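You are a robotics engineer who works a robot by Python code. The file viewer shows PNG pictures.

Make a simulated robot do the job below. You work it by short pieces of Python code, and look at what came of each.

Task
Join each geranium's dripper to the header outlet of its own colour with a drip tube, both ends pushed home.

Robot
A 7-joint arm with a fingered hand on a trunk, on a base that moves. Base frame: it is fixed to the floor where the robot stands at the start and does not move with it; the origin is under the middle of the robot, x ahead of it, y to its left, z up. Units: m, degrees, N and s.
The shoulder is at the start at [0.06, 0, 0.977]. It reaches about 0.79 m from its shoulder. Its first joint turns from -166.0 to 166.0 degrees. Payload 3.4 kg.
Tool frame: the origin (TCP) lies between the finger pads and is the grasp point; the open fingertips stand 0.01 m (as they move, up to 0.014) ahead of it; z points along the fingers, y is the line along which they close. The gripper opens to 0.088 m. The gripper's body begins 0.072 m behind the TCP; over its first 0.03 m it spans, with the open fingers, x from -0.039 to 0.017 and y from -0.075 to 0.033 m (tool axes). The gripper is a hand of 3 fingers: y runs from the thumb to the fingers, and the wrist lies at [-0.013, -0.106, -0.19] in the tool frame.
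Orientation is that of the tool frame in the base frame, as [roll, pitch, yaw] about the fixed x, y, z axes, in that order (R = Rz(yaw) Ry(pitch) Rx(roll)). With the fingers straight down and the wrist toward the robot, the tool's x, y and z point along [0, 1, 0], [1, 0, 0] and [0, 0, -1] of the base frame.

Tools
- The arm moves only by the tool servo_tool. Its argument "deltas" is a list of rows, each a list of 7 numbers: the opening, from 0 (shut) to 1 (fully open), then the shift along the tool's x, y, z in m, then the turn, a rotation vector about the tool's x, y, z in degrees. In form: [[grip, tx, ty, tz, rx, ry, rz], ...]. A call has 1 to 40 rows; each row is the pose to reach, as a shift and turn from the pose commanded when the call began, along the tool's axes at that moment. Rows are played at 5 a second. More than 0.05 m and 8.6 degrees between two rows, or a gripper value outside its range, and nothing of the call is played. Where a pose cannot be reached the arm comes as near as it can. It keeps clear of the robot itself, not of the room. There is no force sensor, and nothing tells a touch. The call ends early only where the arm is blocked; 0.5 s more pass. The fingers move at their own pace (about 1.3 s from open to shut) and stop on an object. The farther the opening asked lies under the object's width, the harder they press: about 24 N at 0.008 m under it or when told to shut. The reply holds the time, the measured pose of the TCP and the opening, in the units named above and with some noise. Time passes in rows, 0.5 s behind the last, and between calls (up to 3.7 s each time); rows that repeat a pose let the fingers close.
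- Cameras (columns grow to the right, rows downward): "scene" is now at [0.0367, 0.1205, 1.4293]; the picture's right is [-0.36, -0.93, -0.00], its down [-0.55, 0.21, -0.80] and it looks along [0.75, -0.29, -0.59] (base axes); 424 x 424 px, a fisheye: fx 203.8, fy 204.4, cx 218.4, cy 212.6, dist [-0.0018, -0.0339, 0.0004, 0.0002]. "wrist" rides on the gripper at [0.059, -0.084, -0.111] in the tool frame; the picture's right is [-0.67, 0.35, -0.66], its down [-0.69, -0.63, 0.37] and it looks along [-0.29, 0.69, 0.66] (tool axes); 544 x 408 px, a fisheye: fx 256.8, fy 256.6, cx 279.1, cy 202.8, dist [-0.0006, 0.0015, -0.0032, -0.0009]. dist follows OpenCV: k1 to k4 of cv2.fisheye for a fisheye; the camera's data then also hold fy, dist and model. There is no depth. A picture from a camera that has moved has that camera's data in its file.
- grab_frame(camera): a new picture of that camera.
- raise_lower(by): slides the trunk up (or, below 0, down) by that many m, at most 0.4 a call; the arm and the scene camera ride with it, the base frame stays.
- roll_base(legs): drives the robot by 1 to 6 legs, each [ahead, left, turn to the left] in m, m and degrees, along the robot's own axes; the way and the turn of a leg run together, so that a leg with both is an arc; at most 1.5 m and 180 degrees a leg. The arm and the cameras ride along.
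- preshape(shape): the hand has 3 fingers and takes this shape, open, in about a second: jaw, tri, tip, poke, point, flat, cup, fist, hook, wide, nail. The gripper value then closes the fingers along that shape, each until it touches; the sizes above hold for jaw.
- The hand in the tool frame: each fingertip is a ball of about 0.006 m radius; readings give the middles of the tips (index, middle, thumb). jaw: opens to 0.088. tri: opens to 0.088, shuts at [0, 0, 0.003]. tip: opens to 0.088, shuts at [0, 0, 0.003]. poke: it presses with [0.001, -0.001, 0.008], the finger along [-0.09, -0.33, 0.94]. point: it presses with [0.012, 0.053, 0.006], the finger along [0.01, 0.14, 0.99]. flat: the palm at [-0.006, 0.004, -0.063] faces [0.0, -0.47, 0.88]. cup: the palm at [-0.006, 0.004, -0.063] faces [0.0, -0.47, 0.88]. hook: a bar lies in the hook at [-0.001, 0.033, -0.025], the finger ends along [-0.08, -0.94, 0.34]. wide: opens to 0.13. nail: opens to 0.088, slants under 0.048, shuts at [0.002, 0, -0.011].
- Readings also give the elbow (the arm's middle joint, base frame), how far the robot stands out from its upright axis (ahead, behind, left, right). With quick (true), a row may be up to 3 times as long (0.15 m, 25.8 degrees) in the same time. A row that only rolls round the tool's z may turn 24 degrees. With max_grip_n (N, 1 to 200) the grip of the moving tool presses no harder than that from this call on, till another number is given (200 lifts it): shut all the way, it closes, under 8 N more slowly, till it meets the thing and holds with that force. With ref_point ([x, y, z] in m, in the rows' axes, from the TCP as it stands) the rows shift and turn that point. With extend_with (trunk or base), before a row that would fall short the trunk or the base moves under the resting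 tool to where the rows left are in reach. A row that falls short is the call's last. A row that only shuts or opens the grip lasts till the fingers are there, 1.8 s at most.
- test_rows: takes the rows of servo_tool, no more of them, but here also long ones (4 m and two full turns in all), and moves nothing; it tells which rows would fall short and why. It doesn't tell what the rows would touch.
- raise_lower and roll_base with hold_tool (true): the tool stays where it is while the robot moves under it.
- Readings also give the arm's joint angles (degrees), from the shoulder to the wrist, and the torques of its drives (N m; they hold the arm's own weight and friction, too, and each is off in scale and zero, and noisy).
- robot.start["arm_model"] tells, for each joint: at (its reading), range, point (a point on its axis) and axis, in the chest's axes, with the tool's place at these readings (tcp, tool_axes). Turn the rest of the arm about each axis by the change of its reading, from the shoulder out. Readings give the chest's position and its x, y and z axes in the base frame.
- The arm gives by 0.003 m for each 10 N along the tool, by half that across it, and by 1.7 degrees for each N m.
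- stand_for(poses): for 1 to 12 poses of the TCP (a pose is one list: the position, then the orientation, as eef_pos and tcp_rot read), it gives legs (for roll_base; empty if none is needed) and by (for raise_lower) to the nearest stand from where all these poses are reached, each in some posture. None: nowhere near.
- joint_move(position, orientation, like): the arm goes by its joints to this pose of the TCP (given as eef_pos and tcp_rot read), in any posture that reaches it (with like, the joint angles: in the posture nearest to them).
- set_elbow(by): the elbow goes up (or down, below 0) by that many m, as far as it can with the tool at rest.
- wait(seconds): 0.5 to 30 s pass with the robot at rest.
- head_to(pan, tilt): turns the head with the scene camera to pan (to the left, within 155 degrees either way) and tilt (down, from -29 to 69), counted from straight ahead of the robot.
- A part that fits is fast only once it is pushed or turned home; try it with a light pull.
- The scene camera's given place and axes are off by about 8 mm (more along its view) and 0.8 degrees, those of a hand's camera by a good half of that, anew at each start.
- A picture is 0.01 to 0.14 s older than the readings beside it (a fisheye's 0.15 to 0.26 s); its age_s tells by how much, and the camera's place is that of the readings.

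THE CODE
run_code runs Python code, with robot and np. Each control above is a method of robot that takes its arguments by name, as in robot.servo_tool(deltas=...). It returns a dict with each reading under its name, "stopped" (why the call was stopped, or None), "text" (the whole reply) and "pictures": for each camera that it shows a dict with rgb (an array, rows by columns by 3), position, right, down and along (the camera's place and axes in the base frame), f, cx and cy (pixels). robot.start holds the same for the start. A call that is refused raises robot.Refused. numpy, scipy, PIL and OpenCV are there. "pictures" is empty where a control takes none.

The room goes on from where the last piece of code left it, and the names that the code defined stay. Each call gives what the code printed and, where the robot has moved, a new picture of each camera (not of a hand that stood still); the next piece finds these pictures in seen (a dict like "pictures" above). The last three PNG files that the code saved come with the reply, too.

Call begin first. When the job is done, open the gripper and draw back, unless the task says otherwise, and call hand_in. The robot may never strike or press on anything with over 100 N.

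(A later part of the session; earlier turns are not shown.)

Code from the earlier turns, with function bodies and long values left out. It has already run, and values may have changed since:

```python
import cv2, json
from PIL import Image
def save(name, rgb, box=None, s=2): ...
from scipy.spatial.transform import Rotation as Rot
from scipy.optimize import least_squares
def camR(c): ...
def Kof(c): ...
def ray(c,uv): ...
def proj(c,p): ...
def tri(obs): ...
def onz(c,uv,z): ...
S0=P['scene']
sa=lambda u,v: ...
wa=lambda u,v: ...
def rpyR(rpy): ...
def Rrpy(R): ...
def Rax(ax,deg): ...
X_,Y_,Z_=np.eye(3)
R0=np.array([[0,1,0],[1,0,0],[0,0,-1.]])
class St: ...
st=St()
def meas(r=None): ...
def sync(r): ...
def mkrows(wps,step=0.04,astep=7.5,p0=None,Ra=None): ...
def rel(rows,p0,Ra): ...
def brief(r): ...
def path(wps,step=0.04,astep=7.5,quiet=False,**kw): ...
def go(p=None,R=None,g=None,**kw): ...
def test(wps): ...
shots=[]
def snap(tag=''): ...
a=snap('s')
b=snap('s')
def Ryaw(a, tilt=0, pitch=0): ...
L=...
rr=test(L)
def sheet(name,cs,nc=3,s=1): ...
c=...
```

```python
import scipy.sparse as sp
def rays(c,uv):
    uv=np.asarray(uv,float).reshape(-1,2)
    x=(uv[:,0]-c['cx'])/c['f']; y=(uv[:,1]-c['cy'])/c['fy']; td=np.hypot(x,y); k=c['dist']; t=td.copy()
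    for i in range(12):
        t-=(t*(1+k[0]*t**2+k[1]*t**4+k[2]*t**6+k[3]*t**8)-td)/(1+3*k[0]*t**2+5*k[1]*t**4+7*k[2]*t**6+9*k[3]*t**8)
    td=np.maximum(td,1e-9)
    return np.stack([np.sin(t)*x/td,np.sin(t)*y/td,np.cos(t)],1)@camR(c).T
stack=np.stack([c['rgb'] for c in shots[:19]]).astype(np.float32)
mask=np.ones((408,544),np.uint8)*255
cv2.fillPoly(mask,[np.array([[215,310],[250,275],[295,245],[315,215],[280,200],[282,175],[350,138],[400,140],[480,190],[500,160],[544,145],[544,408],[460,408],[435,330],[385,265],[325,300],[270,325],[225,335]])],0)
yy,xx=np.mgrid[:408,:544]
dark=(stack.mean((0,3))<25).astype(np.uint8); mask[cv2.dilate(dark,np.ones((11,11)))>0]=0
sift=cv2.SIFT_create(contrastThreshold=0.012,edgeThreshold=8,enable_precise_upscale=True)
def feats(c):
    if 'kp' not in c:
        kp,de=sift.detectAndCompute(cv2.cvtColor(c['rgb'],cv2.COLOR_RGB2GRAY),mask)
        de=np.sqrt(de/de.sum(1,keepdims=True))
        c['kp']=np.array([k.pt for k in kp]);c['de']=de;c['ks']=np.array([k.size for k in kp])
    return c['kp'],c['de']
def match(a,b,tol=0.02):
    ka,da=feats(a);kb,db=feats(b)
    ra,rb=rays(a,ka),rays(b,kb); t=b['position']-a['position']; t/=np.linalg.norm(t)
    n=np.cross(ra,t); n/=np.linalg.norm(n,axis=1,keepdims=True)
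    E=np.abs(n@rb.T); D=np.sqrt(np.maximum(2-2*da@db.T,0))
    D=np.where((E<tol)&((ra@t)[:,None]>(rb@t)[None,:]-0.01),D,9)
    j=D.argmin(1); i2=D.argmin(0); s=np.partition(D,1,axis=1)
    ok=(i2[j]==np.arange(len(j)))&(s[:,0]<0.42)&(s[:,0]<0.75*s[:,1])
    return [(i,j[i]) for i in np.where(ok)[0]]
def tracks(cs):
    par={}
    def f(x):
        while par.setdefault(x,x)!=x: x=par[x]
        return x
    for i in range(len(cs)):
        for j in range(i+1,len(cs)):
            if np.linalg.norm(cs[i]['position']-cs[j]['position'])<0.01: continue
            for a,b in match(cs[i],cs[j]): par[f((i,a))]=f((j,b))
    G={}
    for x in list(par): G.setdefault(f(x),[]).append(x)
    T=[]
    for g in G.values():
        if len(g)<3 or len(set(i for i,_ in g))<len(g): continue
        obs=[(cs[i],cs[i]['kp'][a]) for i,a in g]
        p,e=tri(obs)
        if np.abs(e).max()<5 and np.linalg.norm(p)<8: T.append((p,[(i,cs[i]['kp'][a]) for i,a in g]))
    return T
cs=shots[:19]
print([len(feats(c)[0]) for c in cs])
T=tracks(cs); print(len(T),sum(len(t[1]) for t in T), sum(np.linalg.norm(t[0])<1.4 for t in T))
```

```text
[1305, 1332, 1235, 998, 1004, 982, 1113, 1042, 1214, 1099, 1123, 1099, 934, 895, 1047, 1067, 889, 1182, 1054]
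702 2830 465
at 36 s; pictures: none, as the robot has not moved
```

```python
def projq(c,q):
    r=np.hypot(q[...,0],q[...,1]); t=np.arctan2(r,q[...,2]); k=c['dist']
    td=t*(1+k[0]*t**2+k[1]*t**4+k[2]*t**6+k[3]*t**8); r=np.maximum(r,1e-12)
    return np.stack([c['cx']+c['f']*td*q[...,0]/r, c['cy']+c['fy']*td*q[...,1]/r],-1)
def BA(cs,T,sp_=0.0008,sr_=0.12,mount=None,fixmount=False,iters=15,spx=0.4):
    n=len(cs); P0=np.array([c['position'] for c in cs]); Rc=np.array([camR(c) for c in cs])
    ci=np.array([i for t in T for i,_ in t[1]]); pi=np.array([k for k,t in enumerate(T) for _ in t[1]]); uv=np.array([u for t in T for _,u in t[1]])
    m=np.zeros(6) if mount is None else mount.copy(); d=np.zeros((n,6)); Xp=np.array([t[0] for t in T]).copy()
    def poses(m,d):
        e=m+d
        return P0+np.einsum('nij,nj->ni',Rc,e[:,:3]), Rc@Rot.from_rotvec(e[:,3:]).as_matrix()
    def res(m,d,Xp):
        Pp,RR=poses(m,d)
        return projq(cs[0],np.einsum('nji,nj->ni',RR[ci],Xp[pi]-Pp[ci]))-uv
    N=len(ci); m0=m.copy()
    for it in range(iters):
        r0=res(m,d,Xp); w=1/np.sqrt(1+(np.linalg.norm(r0,axis=1)/(spx*1.5 if it>3 else 3))**2)/spx
        rows=[];cols=[];vals=[]
        for k in range(6):
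            e=np.zeros(6);e[k]=1e-6; J=(res(m+e,d,Xp)-r0)/1e-6*w[:,None]
            for a in range(2):
                rows+= [2*np.arange(N)+a]*2; cols+=[np.full(N,k),6+6*ci+k]; vals+=[J[:,a]]*2
        for k in range(3):
            e=np.zeros(3);e[k]=1e-6; J=(res(m,d,Xp+e)-r0)/1e-6*w[:,None]
            for a in range(2): rows.append(2*np.arange(N)+a);cols.append(6+6*n+3*pi+k);vals.append(J[:,a])
        J=sp.csr_matrix((np.concatenate(vals),(np.concatenate(rows),np.concatenate(cols))),shape=(2*N,6+6*n+3*len(T)))
        pw=np.concatenate([np.full(6,1e14) if fixmount else np.full(6,1/0.02**2),np.tile([1/sp_**2]*3+[1/np.radians(sr_)**2]*3,n),np.full(3*len(T),1.)])
        x=np.concatenate([m-m0,d.ravel(),np.zeros(3*len(T))])
        H=(J.T@J+sp.diags(pw)).tocsc()
        import scipy.sparse.linalg as sla
        lu=sla.splu(H,permc_spec='MMD_AT_PLUS_A')
        dx=-lu.solve(J.T@(r0*w[:,None]).ravel()+pw*x)
        m+=dx[:6];d+=dx[6:6+6*n].reshape(n,6);Xp+=dx[6+6*n:].reshape(-1,3)
    E=np.zeros((H.shape[0],6));E[:6]=np.eye(6); cov=lu.solve(E)[:6]
    r0=res(m,d,Xp)
    print('median px',np.median(np.linalg.norm(r0,axis=1)),'mount',m[:3]*1e3,np.degrees(m[3:]),'sd',np.sqrt(np.diag(cov))*np.array([1e3]*3+[57.3]*3))
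    return m,d,Xp,poses(m,d)
m,d,Xp,(PP,RR)=BA(cs,T)
print(np.round(d*np.array([1e3]*3+[57.3]*3),2))
for c,p,R in zip(cs,PP,RR): print(c['id'],c['tR'].T@(p-c['tp']),np.degrees(Rot.from_matrix(c['tR'].T@R).as_rotvec()))
```

```text
median px 0.22239437983378868 mount [ 0.9668  3.8215 -4.8934] [-0.3749  0.1223 -0.1276] sd [1.3538 0.7981 1.4732 0.0566 0.0584 0.0501]
[[ 0.19  0.29 -1.69  0.11 -0.05  0.01]
 [ 0.72 -0.12 -0.21 -0.09 -0.03 -0.06]
 [ 0.4  -0.74 -0.1   0.01  0.1  -0.04]
 [ 0.67 -0.59  0.05 -0.02  0.01 -0.07]
 [-0.72 -0.05  0.23 -0.05 -0.02 -0.04]
 [-0.59  0.32 -0.7   0.17  0.04  0.06]
 [-0.1  -0.04  0.17 -0.07 -0.05  0.05]
 [ 0.13 -0.29 -0.16 -0.06  0.06  0.04]
 [-0.29  0.18  0.81 -0.06 -0.1  -0.06]
 [ 0.46 -0.34 -0.13 -0.02  0.   -0.04]
 [-0.1   1.3   0.52 -0.   -0.02  0.12]
 [ 0.32 -0.1   0.26  0.03  0.01 -0.  ]
 [ 1.28 -0.09 -0.39  0.   -0.14  0.02]
 [-0.32  0.01 -0.28  0.04  0.07 -0.06]
 [-0.36  0.09  0.25 -0.01  0.05  0.04]
 [-0.25  0.14  0.26 -0.01  0.04  0.05]
 [-0.14  0.18  0.56 -0.    0.06 -0.1 ]
 [-0.4   0.24  0.33  0.01 -0.05  0.08]
 [-0.9  -0.37  0.21  0.01  0.03  0.  ]]
0 [ 0.0573 -0.089  -0.1134] [-41.8739  46.1277 130.9327]
1 [ 0.0567 -0.0899 -0.1141] [-41.8304  46.1315 130.9164]
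2 [ 0.0567 -0.0903 -0.1144] [-41.844   46.0718 130.9172]
3 [ 0.0579 -0.0893 -0.1124] [-41.9004  46.1902 130.8699]
4 [ 0.0566 -0.0899 -0.1125] [-41.9098  46.1999 130.8976]
5 [ 0.0556 -0.0903 -0.1119] [-42.0143  46.7851 130.8143]
6 [ 0.0578 -0.0901 -0.1121] [-42.0025  46.3679 130.8648]
7 [ 0.0553 -0.0898 -0.114 ] [-41.9345  46.4166 130.8631]
8 [ 0.0564 -0.0884 -0.1136] [-41.9601  46.417  130.847 ]
9 [ 0.0563 -0.0898 -0.1134] [-41.9602  46.435  130.8684]
10 [ 0.0562 -0.0898 -0.1125] [-41.9093  46.4057 131.0069]
11 [ 0.0561 -0.0901 -0.1143] [-41.9383  46.4681 130.8879]
12 [ 0.0551 -0.0902 -0.1138] [-41.6524  46.4438 130.8632]
13 [ 0.0562 -0.0909 -0.1119] [-41.8881  46.3145 130.7925]
14 [ 0.057  -0.0913 -0.1121] [-42.197   46.4134 130.8548]
15 [ 0.0583 -0.0906 -0.1123] [-42.2001  46.3528 130.8608]
16 [ 0.0544 -0.0902 -0.1127] [-42.0048  46.4391 130.9673]
17 [ 0.0578 -0.0908 -0.1122] [-42.0074  46.1664 130.8779]
18 [ 0.0568 -0.0892 -0.114 ] [-41.9014  46.3334 130.7891]
at 36 s; pictures: none, as the robot has not moved
```

```python
mount=m.copy()
def setpose(c,p,R):
    if 'raw' not in c: c['raw']=(c['position'].copy(),camR(c))
    c['position']=p.copy(); c['right'],c['down'],c['along']=R[:,0].copy(),R[:,1].copy(),R[:,2].copy()
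for c,p,R in zip(cs,PP,RR): setpose(c,p,R)
tb=Xp[(Xp[:,0]>0.38)&(Xp[:,0]<0.7)&(np.abs(Xp[:,1])<0.5)&(np.abs(Xp[:,2]-0.8)<0.04)]
A=np.c_[np.ones(len(tb)),tb[:,0]-0.55,tb[:,1]]
sol=least_squares(lambda x:A@x-tb[:,2],[0.8,0,0],loss='cauchy',f_scale=0.001); print(len(tb),sol.x,np.median(np.abs(sol.fun)))
def view(c,p,half=0.03,n=300,up=Z_):
    p=np.array(p,float); z=p-c['position']; D=np.linalg.norm(z); z/=D
    x=np.cross(z,up); x/=np.linalg.norm(x); y=np.cross(z,x)
    g=(np.arange(n)-(n-1)/2)/n*2*half
    Pw=p+g[None,:,None]*x+g[:,None,None]*y
    uv=proj(c,Pw).astype(np.float32)
    im=cv2.remap(c['rgb'],uv[...,0],uv[...,1],cv2.INTER_CUBIC)
    def topx(q):
        q=np.asarray(q,float)-c['position']; q=q*(D/(q@z))[...,None] if q.ndim>1 else q*D/(q@z)
        return np.stack([q@x,q@y],-1)*n/(2*half)+(n-1)/2
    def toimg(u,v): return proj(c,p+(u-(n-1)/2)*2*half/n*x+(v-(n-1)/2)*2*half/n*y)
    return im,topx,toimg
def visible(c,p,mar=8):
    u,v=proj(c,np.array(p,float))
    return mar<u<544-mar and mar<v<408-mar and mask[int(v),int(u)]>0
def label(im,t): cv2.putText(im,str(t),(3,14),cv2.FONT_HERSHEY_SIMPLEX,0.5,(255,255,0),1); return im
def best(p,k=5,cs_=None):
    l=[c for c in (cs_ or shots) if visible(c,p)]; l.sort(key=lambda c:np.linalg.norm(c['position']-p)); return l[:k]
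H0={'oG':[0.733,0.138,0.848],'oR':[0.733,0.06,0.848],'oW':[0.73,-0.017,0.848],'oY':[0.729,-0.097,0.846],'oB':[0.73,-0.177,0.845],'dR':[0.78,0.34,0.962],'dY':[0.78,0.16,0.962],'dG':[0.783,-0.021,0.964],'dB':[0.78,-0.2,0.962],'dW':[0.782,-0.386,0.96]}
for nm,ks in (('a.png',list(H0)[:5]),('b.png',list(H0)[5:])):
    ims=[]
    for k in ks:
        b=best(H0[k],5); ims+=[label(view(c,H0[k],0.045,240)[0],f"{k} {c['id']}") for c in b]+[np.zeros((240,240,3),np.uint8)]*(5-len(b))
    sheet(nm,ims,5)
```

```text
260 [ 0.8039  0.0001 -0.0005] 0.0016393788841826962
at 36 s; pictures: a.png, b.png
```

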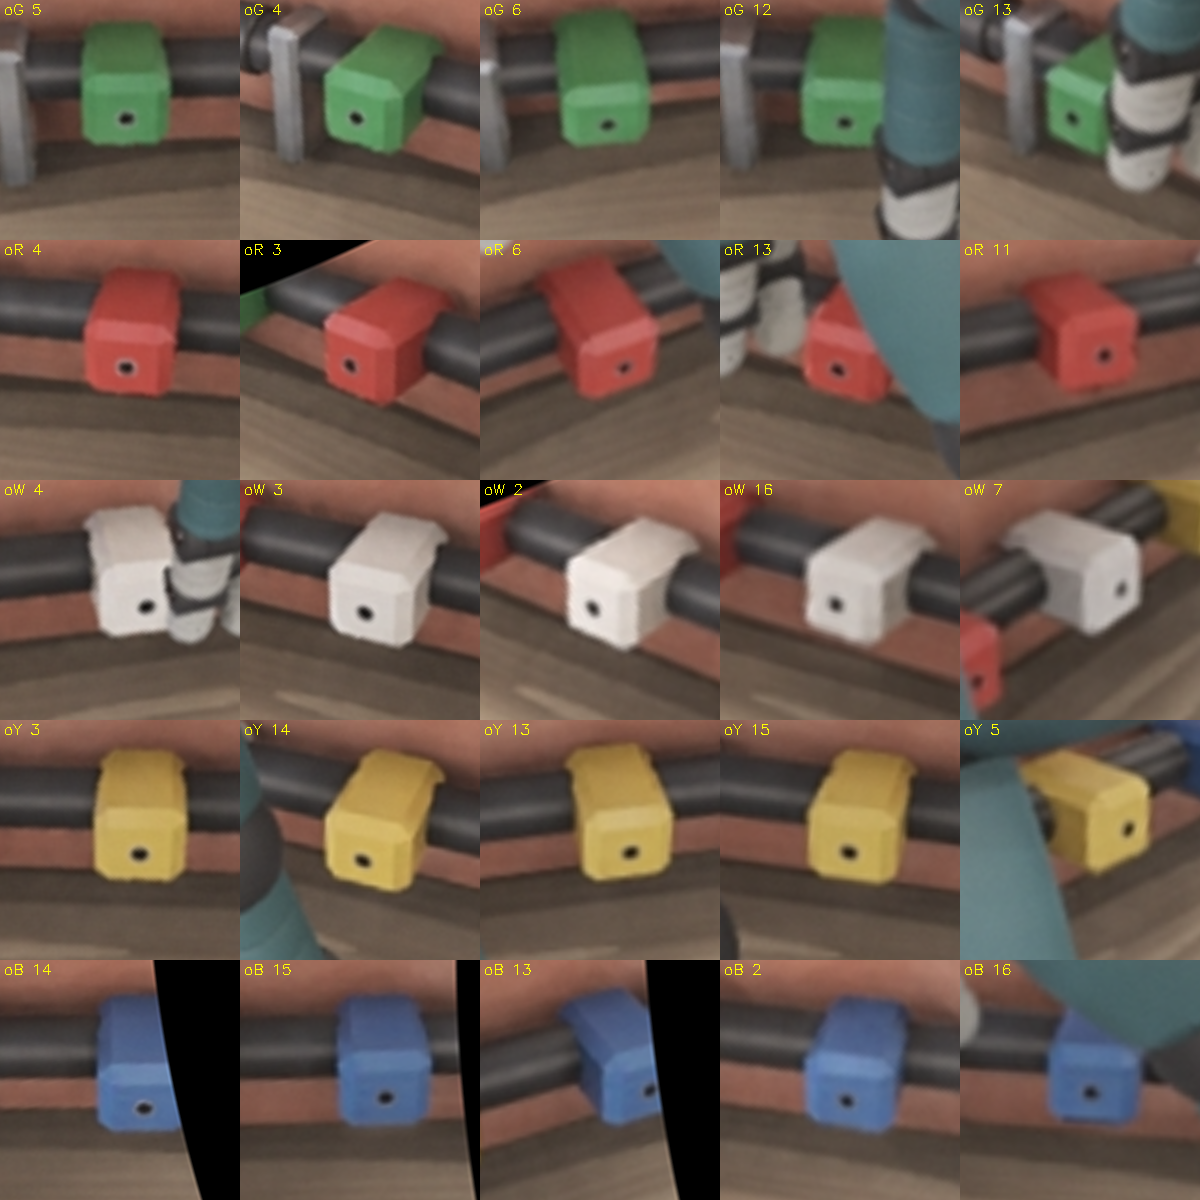

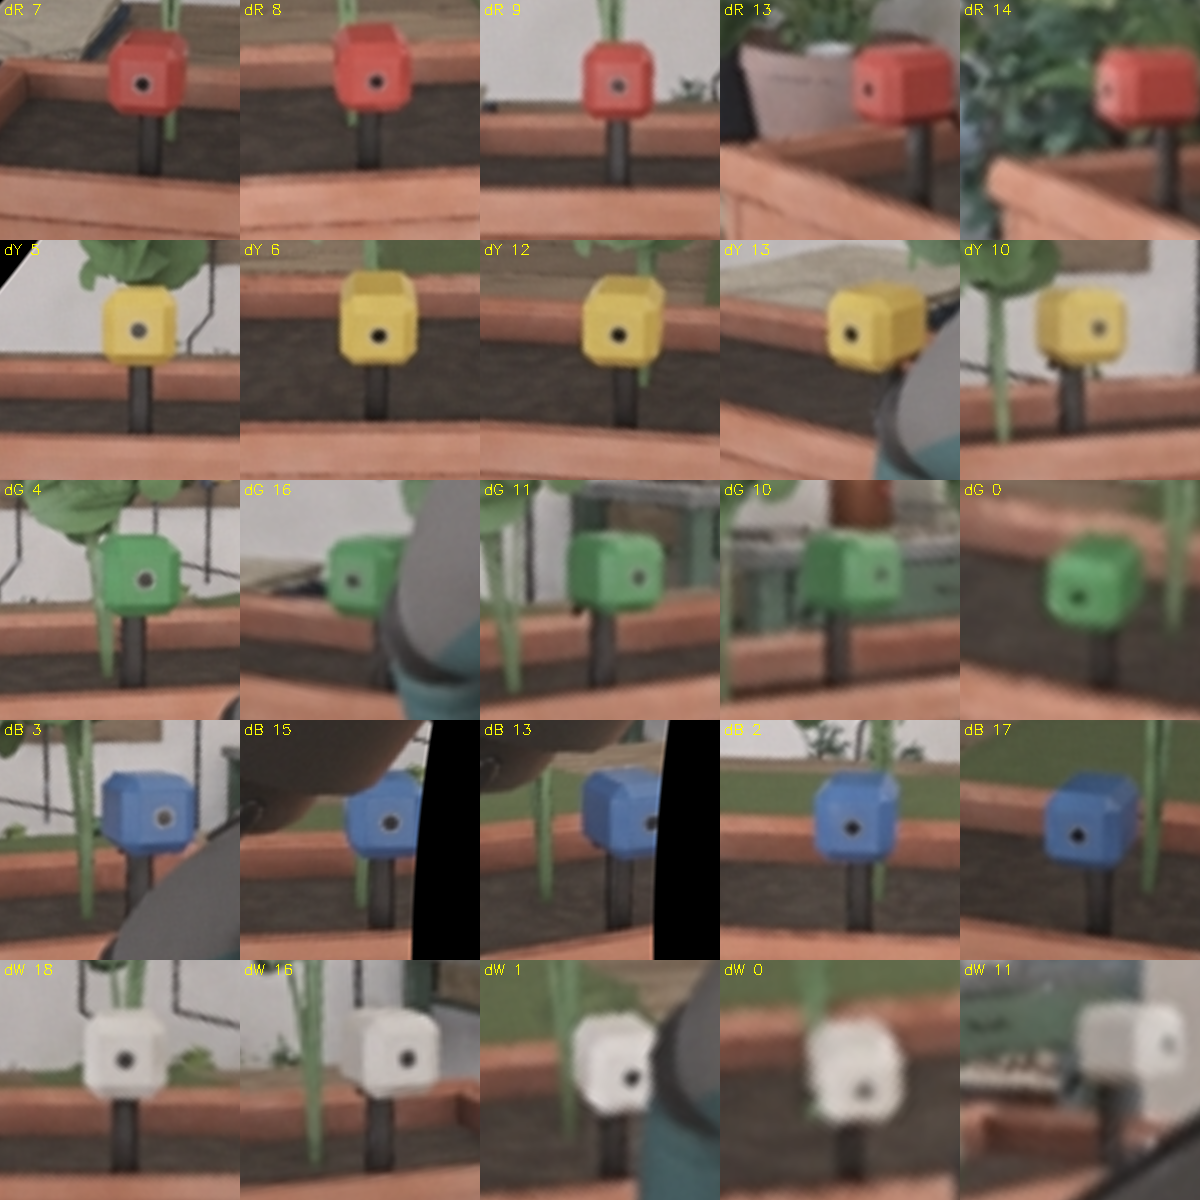

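```python
from scipy import ndimage as ndi
def findhole(c,p,sr=0.014,dbg=False):
    n=160;half=0.02
    im,topx,toimg=view(c,p,half,n)
    g=im.astype(np.float32).max(2); s=n/(2*half)
    r=ndi.gaussian_filter(g,0.0045*s)-ndi.gaussian_filter(g,0.0015*s)
    # ring must be bright all round
    ang=np.linspace(0,2*np.pi,12,endpoint=False); gs=ndi.gaussian_filter(g,0.0007*s)
    ring=np.min([ndi.shift(gs,(0.0055*s*np.sin(a),0.005*s*np.cos(a)),order=1,mode='nearest') for a in ang],0)
    sc=ring-ndi.gaussian_filter(g,0.001*s)
    Y,X=np.mgrid[:n,:n]; sc[np.hypot(X-n/2,Y-n/2)>sr*s]=-99
    y,x=np.unravel_index(sc.argmax(),sc.shape); q=sc.max()
    for it in range(4):
        d=np.hypot(X-x,Y-y); bg=np.percentile(g[(d>0.0045*s)&(d<0.006*s)],30); lo=g[d<0.002*s].min()
        w=np.clip((bg-g)/max(bg-lo,1)-0.25,0,0.5)*(d<0.0045*s)
        if w.sum()==0: return None,0
        x,y=(w*X).sum()/w.sum(),(w*Y).sum()/w.sum()
    return toimg(x,y),q
H={}
for k,p in H0.items():
    p=np.array(p)
    for sr in (0.014,0.006):
        obs=[]
        for c in best(p,9):
            uv,q=findhole(c,p,sr)
            if q>35: obs.append((c,uv))
        p,e=tri(obs)
    H[k]=p; print(k,p,len(obs),np.abs(e).max())
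ZT=0.804
PL0={'1R':[0.579,-0.170],'2L':[0.531,0.192],'2R':[0.53,-0.46],'3R':[0.484,-0.279],'4L':[0.471,0.146],'5R':[0.386,-0.158]}
for k,a in {'1L':(203,577),'3L':(287,648),'5L':(190,712),'4R':(1100,467)}.items(): PL0[k]=onz(S0,sa(*a),0.81 if k[1]=='L' else 0.785)[:2]
print(PL0)
for nm,ks in (('a.png',['1L','2L','3L','4L','5L']),('b.png',['1R','2R','3R','4R','5R'])):
    ims=[]
    for k in ks:
        p=np.r_[PL0[k],0.81]
        b=best(p,5); ims+=[label(view(c,p,0.04,240)[0],f"{k} {c['id']}") for c in b]+[np.zeros((240,240,3),np.uint8)]*(5-len(b))
    sheet(nm,ims,5)
```

```text
oG [0.7258 0.1363 0.8536] 8 0.3
oR [0.721  0.0563 0.8534] 8 0.5
oW [ 0.7159 -0.0237  0.8536] 9 0.4
oY [ 0.7109 -0.1035  0.8533] 9 0.4
oB [ 0.7059 -0.1833  0.8534] 7 0.5
dR [0.7886 0.3325 0.9735] 3 0.1
dY [0.777  0.1531 0.9735] 7 0.4
dG [ 0.7659 -0.0265  0.9736] 4 0.1
dB [ 0.754  -0.2062  0.9736] 6 0.3
dW [ 0.7426 -0.3855  0.974 ] 3 0.3
{'1R': [0.579, -0.17], '2L': [0.531, 0.192], '2R': [0.53, -0.46], '3R': [0.484, -0.279], '4L': [0.471, 0.146], '5R': [0.386, -0.158], '1L': array([0.611 , 0.4699]), '3L': array([0.5003, 0.3697]), '5L': array([0.4453, 0.4802]), '4R': array([ 0.4394, -0.518 ])}
at 36 s; pictures: a.png, b.png
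```

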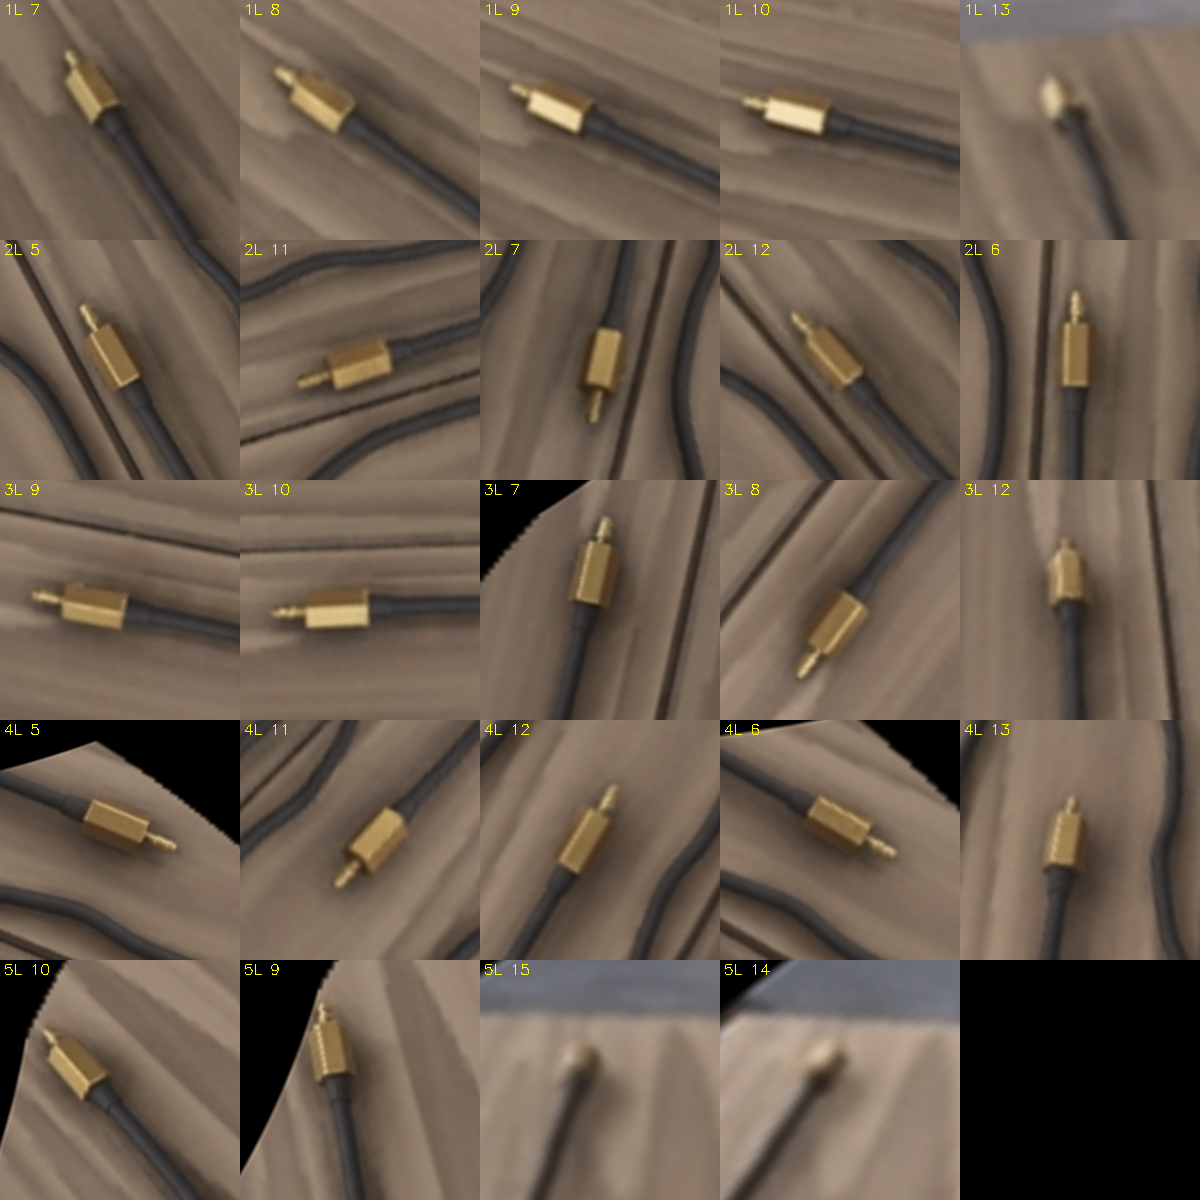

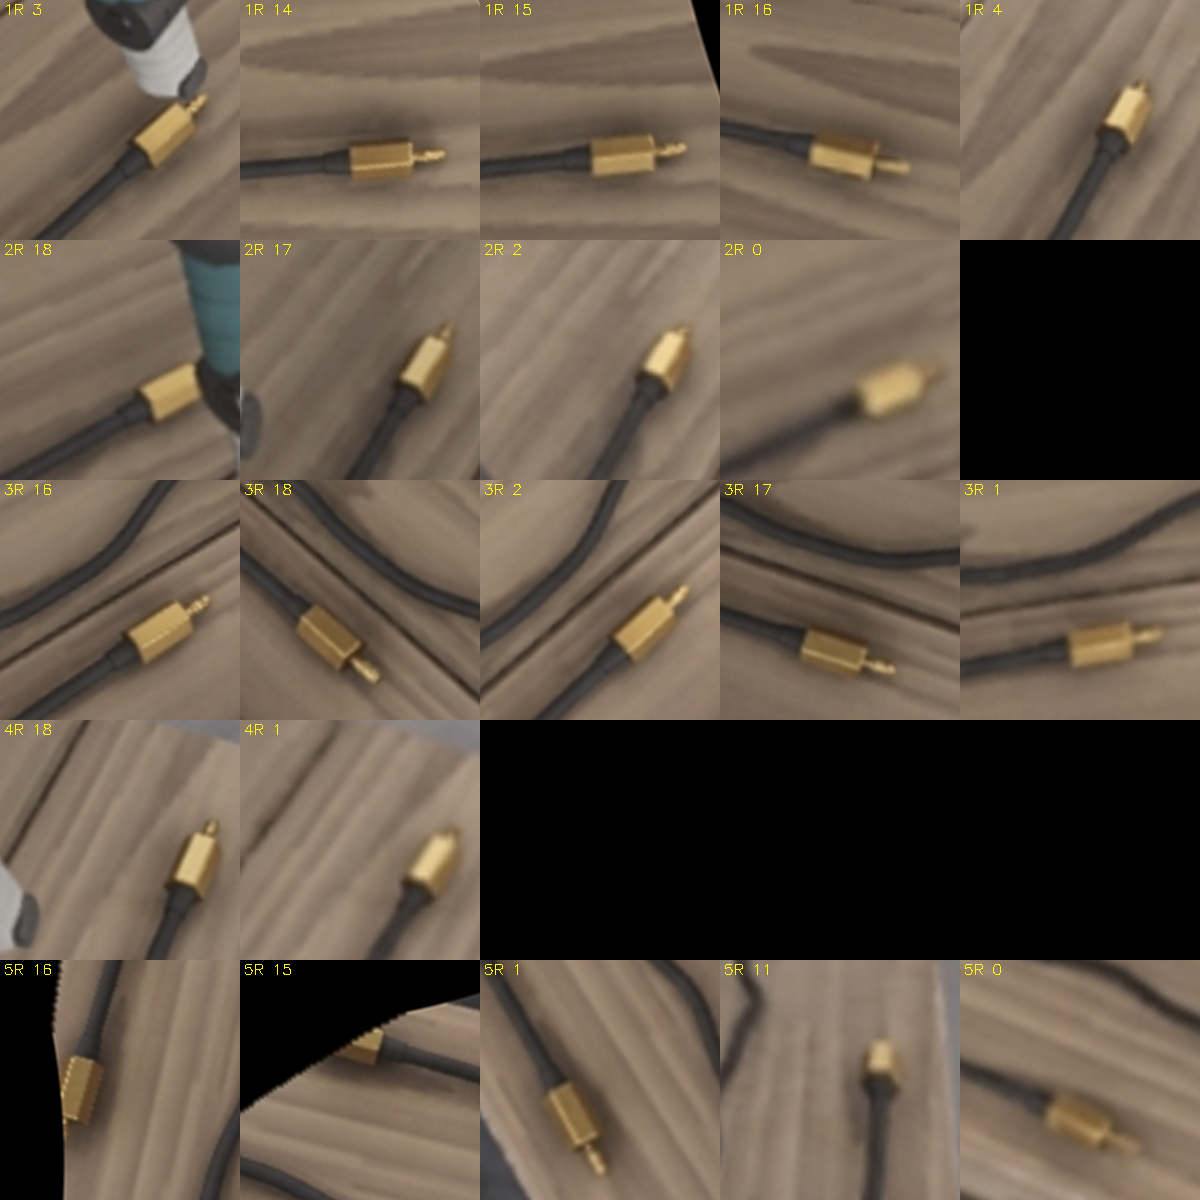

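```python
def topview(cs_,z,x0=0.30,x1=0.85,y0=-0.62,y1=0.62,res=0.001,pw=8):
    xs=np.arange(x1,x0,-res);ys=np.arange(y1,y0,-res)
    Pw=np.stack(list(np.meshgrid(xs,ys,indexing='ij'))+[np.full((len(xs),len(ys)),z)],-1)
    acc=np.zeros(Pw.shape);ws=np.zeros(Pw.shape[:2])
    for c in cs_:
        uv=proj(c,Pw).astype(np.float32)
        im=cv2.remap(c['rgb'],uv[...,0],uv[...,1],cv2.INTER_CUBIC).astype(float)
        mk=c.get('mask',mask if c['rgb'].shape[1]==544 else np.full(c['rgb'].shape[:2],255,np.uint8))
        w=(cv2.remap(mk,uv[...,0],uv[...,1],cv2.INTER_NEAREST)>0)*(0.2/np.linalg.norm(Pw-c['position'],axis=-1))**pw
        acc+=im*w[...,None];ws+=w
    im=(acc/np.maximum(ws,1e-30)[...,None]).clip(0,255).astype(np.uint8)
    for x in np.arange(np.ceil(x0*10)/10,x1,0.1):
        v=int((x1-x)/res); cv2.line(im,(0,v),(12,v),(255,255,0),1); cv2.putText(im,f'{x:.1f}',(14,v+4),0,0.45,(255,255,0),1)
    for y in np.arange(np.ceil(y0*10)/10,y1,0.1):
        u=int((y1-y)/res); cv2.line(im,(u,len(xs)-12),(u,len(xs)),(255,255,0),1); cv2.putText(im,f'{y:.1f}',(u-12,len(xs)-16),0,0.45,(255,255,0),1)
    return im
Image.fromarray(topview(shots[:19],0.807)).save('a.png')
S1=seen['scene']
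print(S1['position'])
for uv in [(207,336),(300,336),(113,271),(380,275),(250,287)]: print(uv,onz(S1,uv,0.82),onz(S1,uv,0.804))
save('b.png',S1['rgb'],(100,240,400,424),4)
sheet('c.png',[shots[0],shots[1],shots[10],shots[11]],2,1.4)
```

```text
[0.0401 0.1576 1.4193]
(207, 336) [0.1813 0.1901 0.82  ] [0.1851 0.191  0.804 ]
(300, 336) [ 0.1587 -0.0854  0.82  ] [ 0.1619 -0.0919  0.804 ]
(113, 271) [0.3865 0.5459 0.82  ] [0.3958 0.5563 0.804 ]
(380, 275) [ 0.32   -0.5129  0.82  ] [ 0.3274 -0.5308  0.804 ]
(250, 287) [0.3456 0.0544 0.82  ] [0.3537 0.0516 0.804 ]
at 36 s; pictures: a.png, b.png, c.png
```

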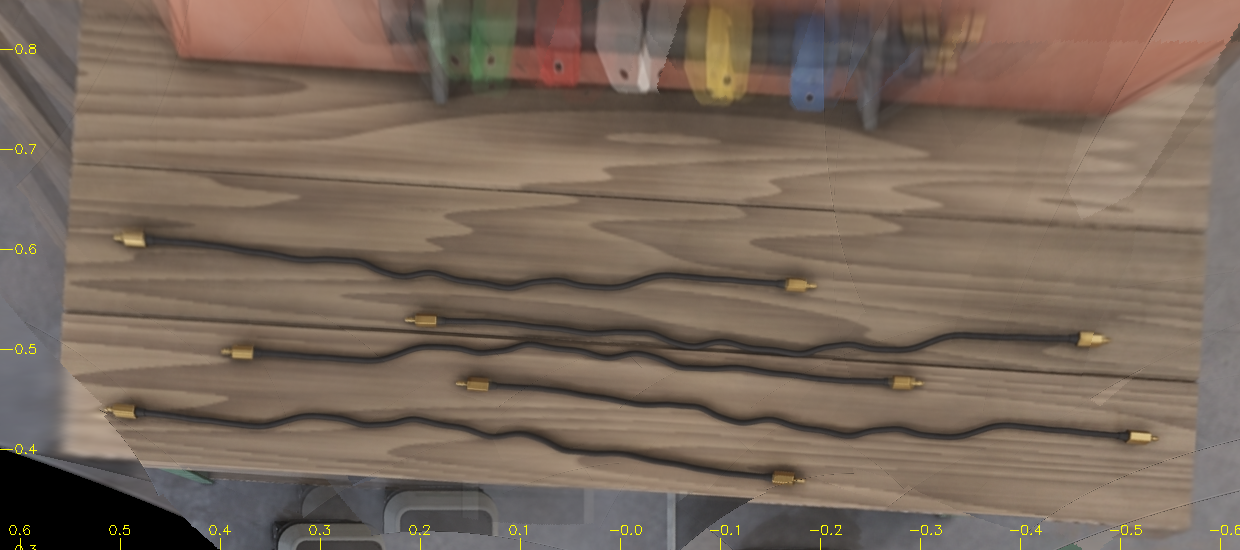

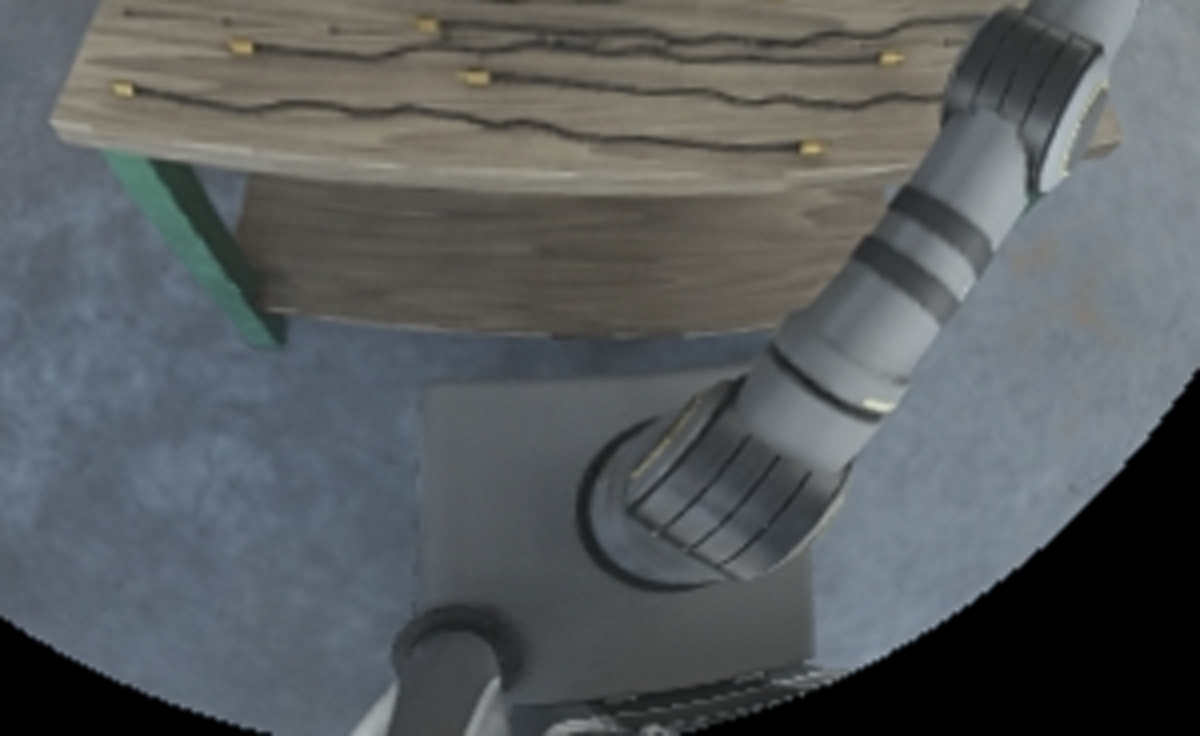

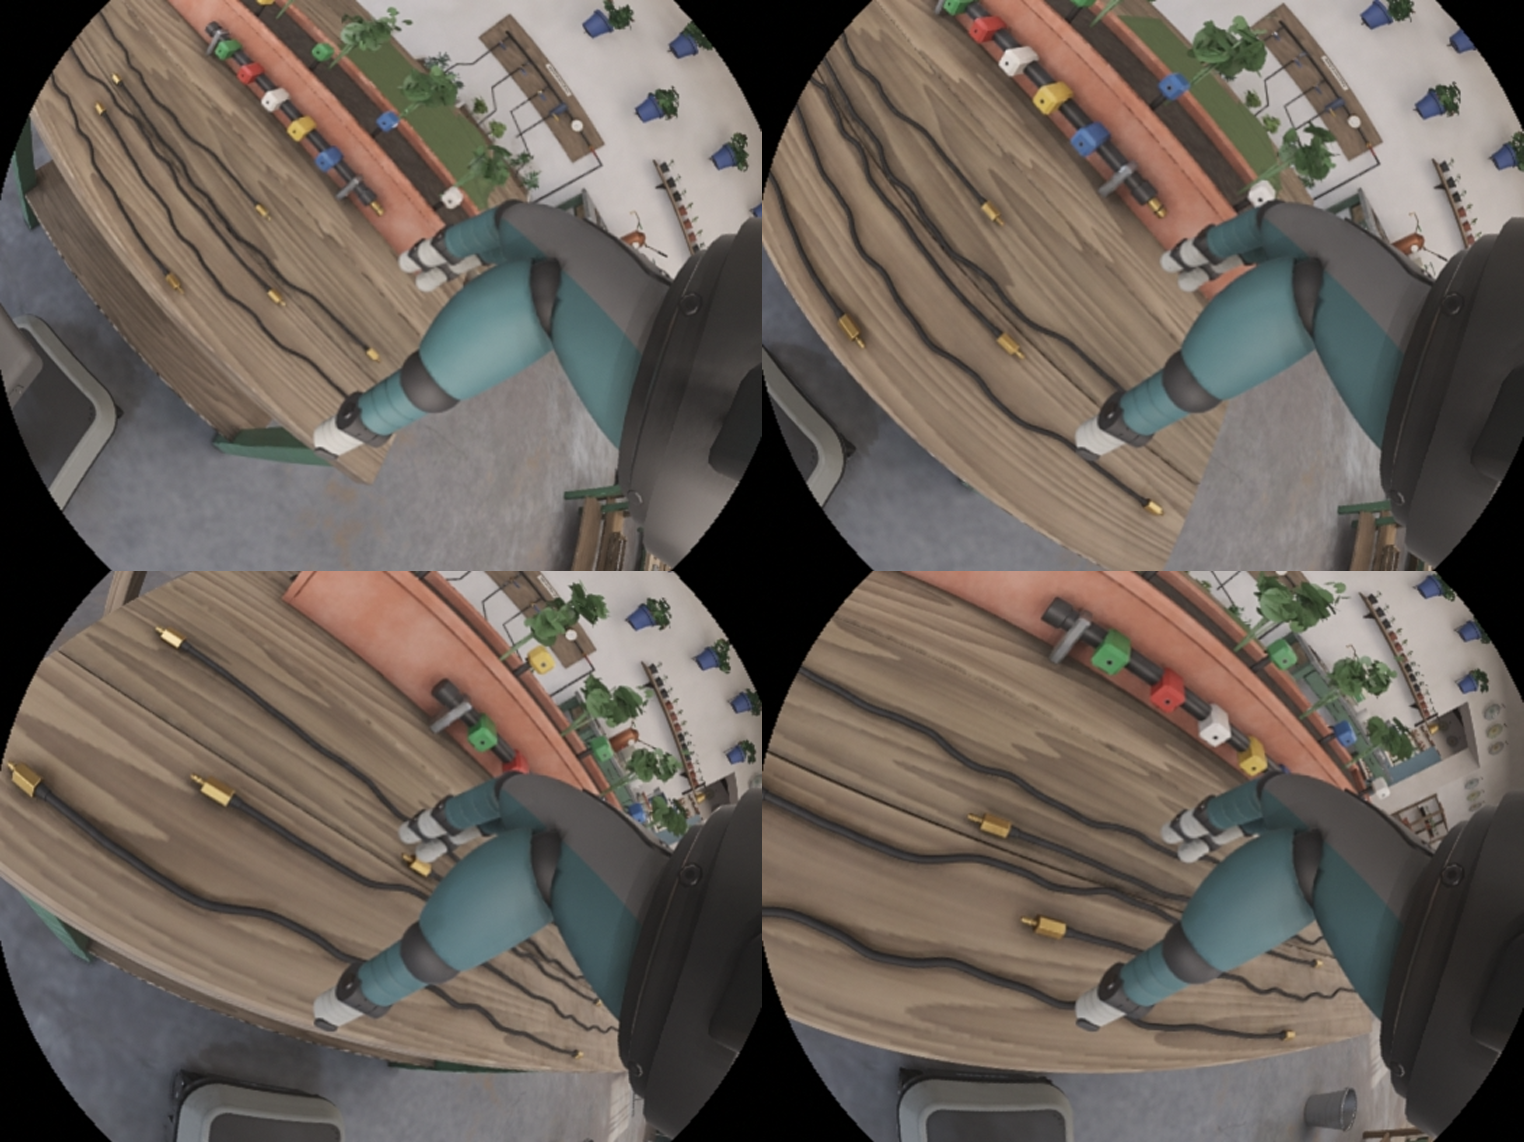

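```python
sb=lambda u,v:(100+(u+.5)/4-.5,240+(v+.5)/4-.5)
w14=lambda u,v:((u+.5)/1.4-.5,(v+.5)/1.4-.5)
print('foot L',onz(S1,sb(283,346),0),onz(S1,sb(250,346),0), 'foot R',onz(shots[0],w14(214,445),0))
for z in (0.1,0.15,0.2,0.25,0.3):
    print(z,'shelf scene',onz(S1,sb(570,336),z),onz(S1,sb(300,313),z),'wrist',onz(shots[0],w14(115,333),z),onz(shots[0],w14(50,228),z))
print('base corner',tri([(shots[0],w14(114,405)),(shots[1],w14(845-762,447))]))
for z in (0.15,0.2,0.3): print(z,onz(shots[10],w14(185,1088-571),z),onz(shots[10],w14(335,1110-571),z),onz(shots[11],w14(905-762,1088-571),z),onz(shots[11],w14(1066-762,1090-571),z))
for z in (0.66,0.69,0.72): print(z,onz(S1,sb(428,383),z),onz(S1,sb(740,366),z),onz(S1,sb(815,660),z),onz(S1,sb(690,505),z))
AM=robot.start['arm_model']; q0=np.array(AM['at']); APT=np.array(AM['point']); AAX=np.array(AM['axis']); AAX/=np.linalg.norm(AAX,axis=1,keepdims=True); RNG=np.array(AM['range'])
def fk(q,full=False):
    R=np.eye(3);t=np.zeros(3);pts=[];axs=[]
    for i in range(7):
        pts.append(R@APT[i]+t);axs.append(R@AAX[i])
        Ri=Rot.from_rotvec(AAX[i]*np.radians(q[i]-q0[i])).as_matrix()
        t=R@(APT[i]-Ri@APT[i])+t;R=R@Ri
    p=R@np.array(AM['tcp'])+t;Rt=R@np.array(AM['tool_axes']).T
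    return (p,Rt,np.array(pts),np.array(axs)) if full else (p,Rt)
r=st.last; p,R=fk(r['joint angles']); print(p+np.array(r['chest position']),r['eef_pos'],Rrpy(R),r['tcp_rot'])
```

```text
foot L [0.4342 0.4937 0.    ] [0.4279 0.5536 0.    ] foot R [ 0.3454 -0.5086  0.    ]
0.1 shelf scene [0.4354 0.0036 0.1   ] [0.4691 0.4471 0.1   ] wrist [ 0.3942 -0.0319  0.1   ] [0.4528 0.3909 0.1   ]
0.15 shelf scene [0.4204 0.0095 0.15  ] [0.4528 0.4362 0.15  ] wrist [ 0.3852 -0.0407  0.15  ] [0.4413 0.3639 0.15  ]
0.2 shelf scene [0.4054 0.0153 0.2   ] [0.4366 0.4252 0.2   ] wrist [ 0.3763 -0.0495  0.2   ] [0.4298 0.337  0.2   ]
0.25 shelf scene [0.3905 0.0211 0.25  ] [0.4203 0.4142 0.25  ] wrist [ 0.3673 -0.0583  0.25  ] [0.4184 0.31   0.25  ]
0.3 shelf scene [0.3755 0.027  0.3   ] [0.4041 0.4032 0.3   ] wrist [ 0.3584 -0.0671  0.3   ] [0.4069 0.283  0.3   ]
base corner (array([ 0.2242, -0.18  ,  0.1702]), [array([1.2, 1.1]), array([-1.4, -1.3])])
0.15 [0.2023 0.2038 0.15  ] [ 0.2029 -0.2017  0.15  ] [0.2019 0.1946 0.15  ] [ 0.209  -0.2179  0.15  ]
0.2 [0.2112 0.2143 0.2   ] [ 0.2118 -0.1678  0.2   ] [0.2133 0.1974 0.2   ] [ 0.22   -0.1917  0.2   ]
0.3 [0.229  0.2352 0.3   ] [ 0.2295 -0.0998  0.3   ] [0.2361 0.2031 0.3   ] [ 0.2419 -0.1393  0.3   ]
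0.66 [0.2215 0.2002 0.66  ] [ 0.221  -0.0911  0.66  ] [-0.1152 -0.1386  0.66  ] [ 0.086 -0.03   0.66 ]
0.69 [0.2143 0.1985 0.69  ] [ 0.2138 -0.0813  0.69  ] [-0.1091 -0.1269  0.69  ] [ 0.0842 -0.0226  0.69  ]
0.72 [0.2072 0.1968 0.72  ] [ 0.2067 -0.0715  0.72  ] [-0.1029 -0.1152  0.72  ] [ 0.0823 -0.0152  0.72  ]
[ 0.4813 -0.4197  0.9202] [0.4802, -0.4202, 0.9179] [179.8116   0.0218  90.123 ] [179.8, 0.0, 90.0]
at 36 s; pictures: none, as the robot has not moved
```

```python
go([0.42,-0.2,1.0],R0)
ims=[];tipinfo={}
for sh in ('jaw','tri','tip','nail'):
    r=robot.preshape(shape=sh); print(sh,'open',r['width'],r['fingertips'],r['eef_pos'],r['tcp_rot'])
    for g in (0.3,0.115):
        go(g=g,quiet=True); c=snap(sh); print(g,c['w'],c['tips'].tolist())
        ims.append(label(cv2.resize(c['rgb'][130:340,190:440],None,fx=1.6,fy=1.6,interpolation=cv2.INTER_CUBIC),f'{sh} {g}'))
sheet('a.png',ims,4)
```

```text
t 38.5 pos [ 0.4206 -0.2011  0.9976] rpy [179.8, 0.1, 90.1] w 0.0876 err mm [ 0.6 -1.1 -2.4] deg [-0.1 -0.2  0.1] q [8.4, -2.6, -30.9, 108.0, 29.4, 47.9, -54.6] stop None
jaw open 0.0876 [[0.0047, 0.0485, 0.0023], [-0.009, 0.0494, 0.0029], [0.0004, -0.0503, 0.0007]] [0.4206, -0.2014, 0.9975] [179.8, 0.0, 90.1]
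0.3 0.0255 [[0.0045, 0.0187, 0.0031], [-0.0092, 0.0185, 0.0027], [0.0001, -0.0197, 0.0029]]
0.115 0.0098 [[0.0042, 0.0101, 0.0033], [-0.0091, 0.0108, 0.0044], [0.0004, -0.0118, 0.0028]]
tri open 0.0857 [[0.0074, 0.0474, 0.0028], [-0.007, 0.0473, 0.0048], [-0.0001, -0.0486, 0.0018]] [0.4206, -0.2015, 0.9975] [179.8, 0.0, 90.1]
0.3 0.0265 [[0.0066, 0.0198, 0.0026], [-0.007, 0.019, 0.0041], [-0.0002, -0.0199, 0.0035]]
0.115 0.0094 [[0.0073, 0.0112, 0.0039], [-0.0062, 0.0111, 0.0027], [0.0003, -0.0101, 0.0019]]
tip open 0.0811 [[0.0004, 0.0478, 0.0023], [-0.0078, -0.004, -0.0377], [-0.0006, -0.0488, 0.0016]] [0.4206, -0.2014, 0.9975] [179.8, 0.0, 90.1]
0.3 0.028 [[-0.0002, 0.0185, 0.0032], [-0.0081, -0.0033, -0.0391], [0.0002, -0.0203, 0.0022]]
0.115 0.0087 [[0.0016, 0.012, 0.004], [-0.0076, -0.0031, -0.0403], [-0.0008, -0.0126, 0.0025]]
nail open 0.081 [[-0.0009, 0.0484, 0.0019], [-0.0078, -0.003, -0.0405], [-0.0002, -0.0494, -0.0003]] [0.4206, -0.2014, 0.9975] [179.8, 0.0, 90.1]
0.3 0.0271 [[0.0011, 0.0202, -0.0108], [-0.0064, -0.0028, -0.0401], [0.0013, -0.02, -0.0111]]
0.115 0.0102 [[0.002, 0.0111, -0.0102], [-0.0074, -0.0025, -0.0391], [0.0021, -0.0123, -0.0117]]
at 60 s; pictures: scene, wrist, a.png
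```

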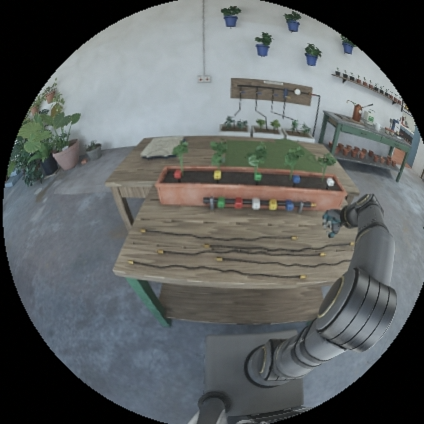

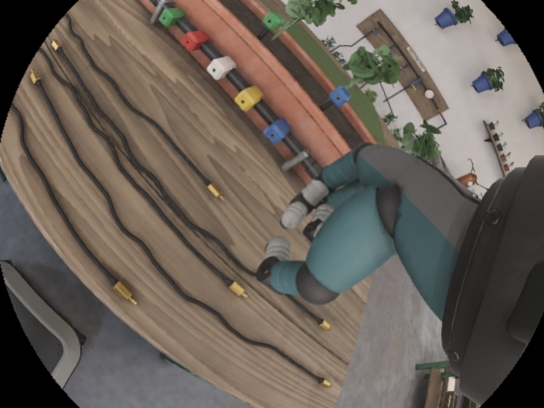

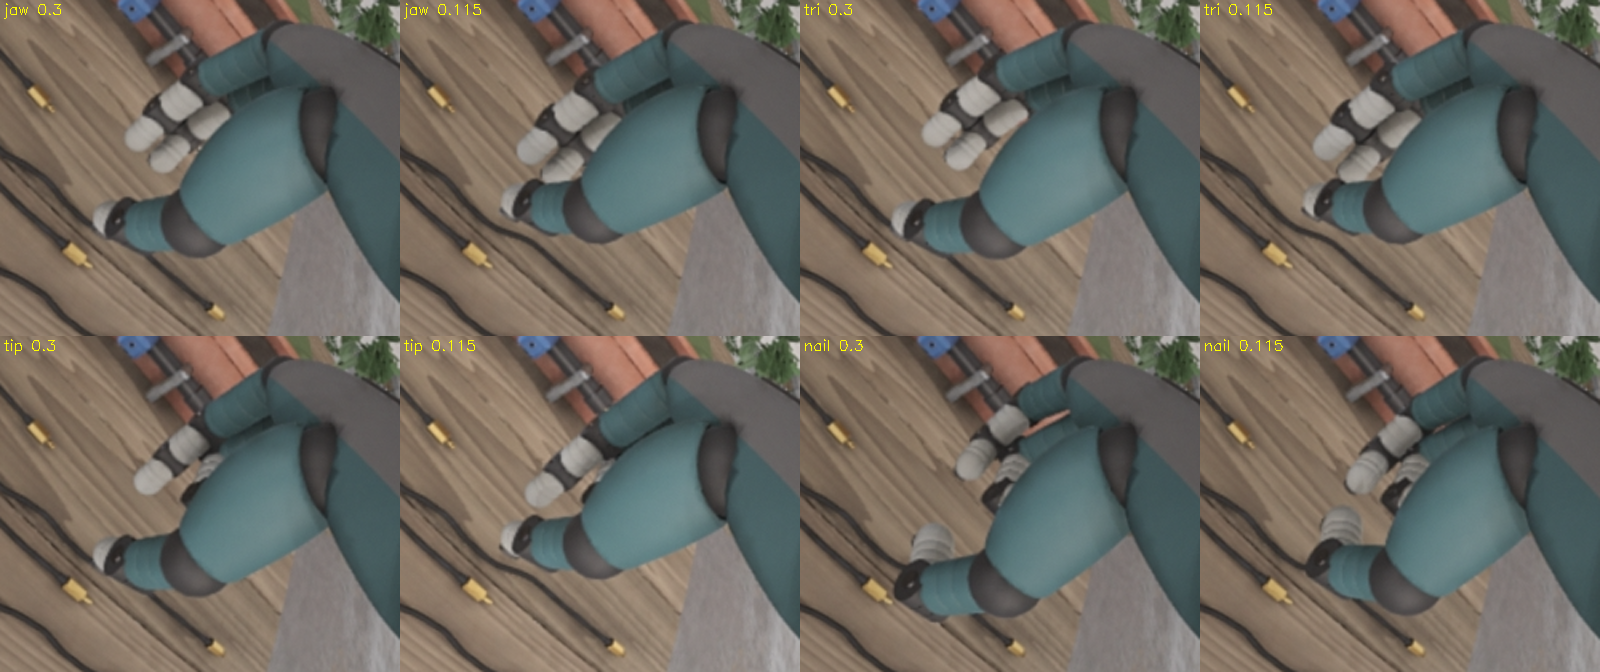

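```python
robot.preshape(shape='tip'); st.g=1.0
AH=np.radians(-3.6); NRM=np.array([np.cos(AH),np.sin(AH),0]); LFT=np.array([-np.sin(AH),np.cos(AH),0])
def Rplug(az,th=40,el=0):
    # tool orientation that holds a plug pointing to azimuth az (deg), fingers leaning th deg toward the barb
    a=np.array([np.cos(np.radians(az)),np.sin(np.radians(az)),0]); t=np.radians(th+el)
    x=a*np.cos(t)+Z_*np.sin(t); z=a*np.sin(t)-Z_*np.cos(t)
    return np.stack([x,np.cross(z,x),z],1)
def ik(p,R,q,chest,hd,it=60):
    Rb=Rax(Z_,hd); pl=Rb.T@(p-chest); Rl=Rb.T@R; q=np.array(q,float)
    for i in range(it):
        pp,RR,pts,axs=fk(q,True)
        e=np.r_[pl-pp,0.3*Rot.from_matrix(Rl@RR.T).as_rotvec()]
        J=np.vstack([np.cross(axs,pp-pts).T,0.3*axs.T])
        dq=J.T@np.linalg.solve(J@J.T+1e-4*np.eye(6),e)
        q=np.clip(q+np.degrees(dq*min(1,0.3/(np.abs(dq).max()+1e-9))),RNG[:,0],RNG[:,1])
        if np.linalg.norm(e)<1e-4: break
    return q,np.linalg.norm(e)
def plan(wps,bx,by,tz,hd=-3.6,q=None,start=None):
    chest=np.array([bx,by,tz]); q=np.array([0,20,0,95,0,35,0.]) if q is None else q
    p0,Ra=start or (chest+Rax(Z_,hd)@fk(q)[0],Rax(Z_,hd)@fk(q)[1])
    for p,R in wps:
        worst=0
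        for pp,RR,_ in mkrows([(np.array(p,float),R,1)],0.05,10,p0,Ra):
            q,e=ik(pp,RR,q,chest,hd); worst=max(worst,e)
        p0,Ra=np.array(p,float),R
        print('  ',np.round(p,3),np.round(q),'err',round(worst,4),'elbow',np.round(chest+Rax(Z_,hd)@fk(q,True)[2][3],2))
for tz in (0.976,1.05):
    print(tz); plan([([0.55,0,0.9],Rplug(0)),([0.563,-0.177,0.81],Rplug(-92)),([0.6,0,0.9],Rplug(-40)),(H['oG']-0.011*NRM,Rplug(-3.6)),([0.61,0.485,0.81],Rplug(87)),(H['dG']-0.011*NRM,Rplug(-3.6))],0.08,0.06,tz)
```

```text
0.976
   [0.55 0.   0.9 ] [-43.   2. -30. 134. -78.  44. 172.] err 0.0123 elbow [0.18 0.07 1.24]
   [ 0.563 -0.177  0.81 ] [-14.  75. -51.  52.   5.  95. 172.] err 0.0214 elbow [0.4  0.08 1.02]
   [0.6 0.  0.9] [-60.  46. -58.  93. -16.  65. 158.] err 0.0 elbow [0.28 0.21 1.14]
   [0.715 0.137 0.854] [-56.  56. -47.  77. -19.  47. 146.] err 0.0 elbow [0.3  0.22 1.1 ]
   [0.61  0.485 0.81 ] [-61.  50. -23.  85. -58.  -9. 128.] err 0.0001 elbow [0.27 0.23 1.12]
   [ 0.755 -0.026  0.974] [-32.  42. -40.  70. -23.  45. 123.] err 0.0001 elbow [0.32 0.13 1.15]
1.05
   [0.55 0.   0.9 ] [-84.  48. -75. 136. -23.   7. 148.] err 0.0001 elbow [0.21 0.25 1.22]
   [ 0.563 -0.177  0.81 ] [-15.  89. -62.  46.  21.  93. 172.] err 0.0006 elbow [0.4  0.08 1.04]
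   [0.6 0.  0.9] [-65.  66. -67.  94.   8.  58. 149.] err 0.0001 elbow [0.29 0.25 1.14]
   [0.715 0.137 0.854] [-62.  74. -59.  76.   4.  41. 139.] err 0.0 elbow [0.3  0.26 1.11]
   [0.61  0.485 0.81 ] [-63.  62. -27.  81. -33. -15. 111.] err 0.0001 elbow [0.28 0.26 1.15]
   [ 0.755 -0.026  0.974] [-40.  55. -55.  76.  -5.  35. 120.] err 0.0001 elbow [0.34 0.17 1.18]
at 61 s; pictures: scene, wrist
```

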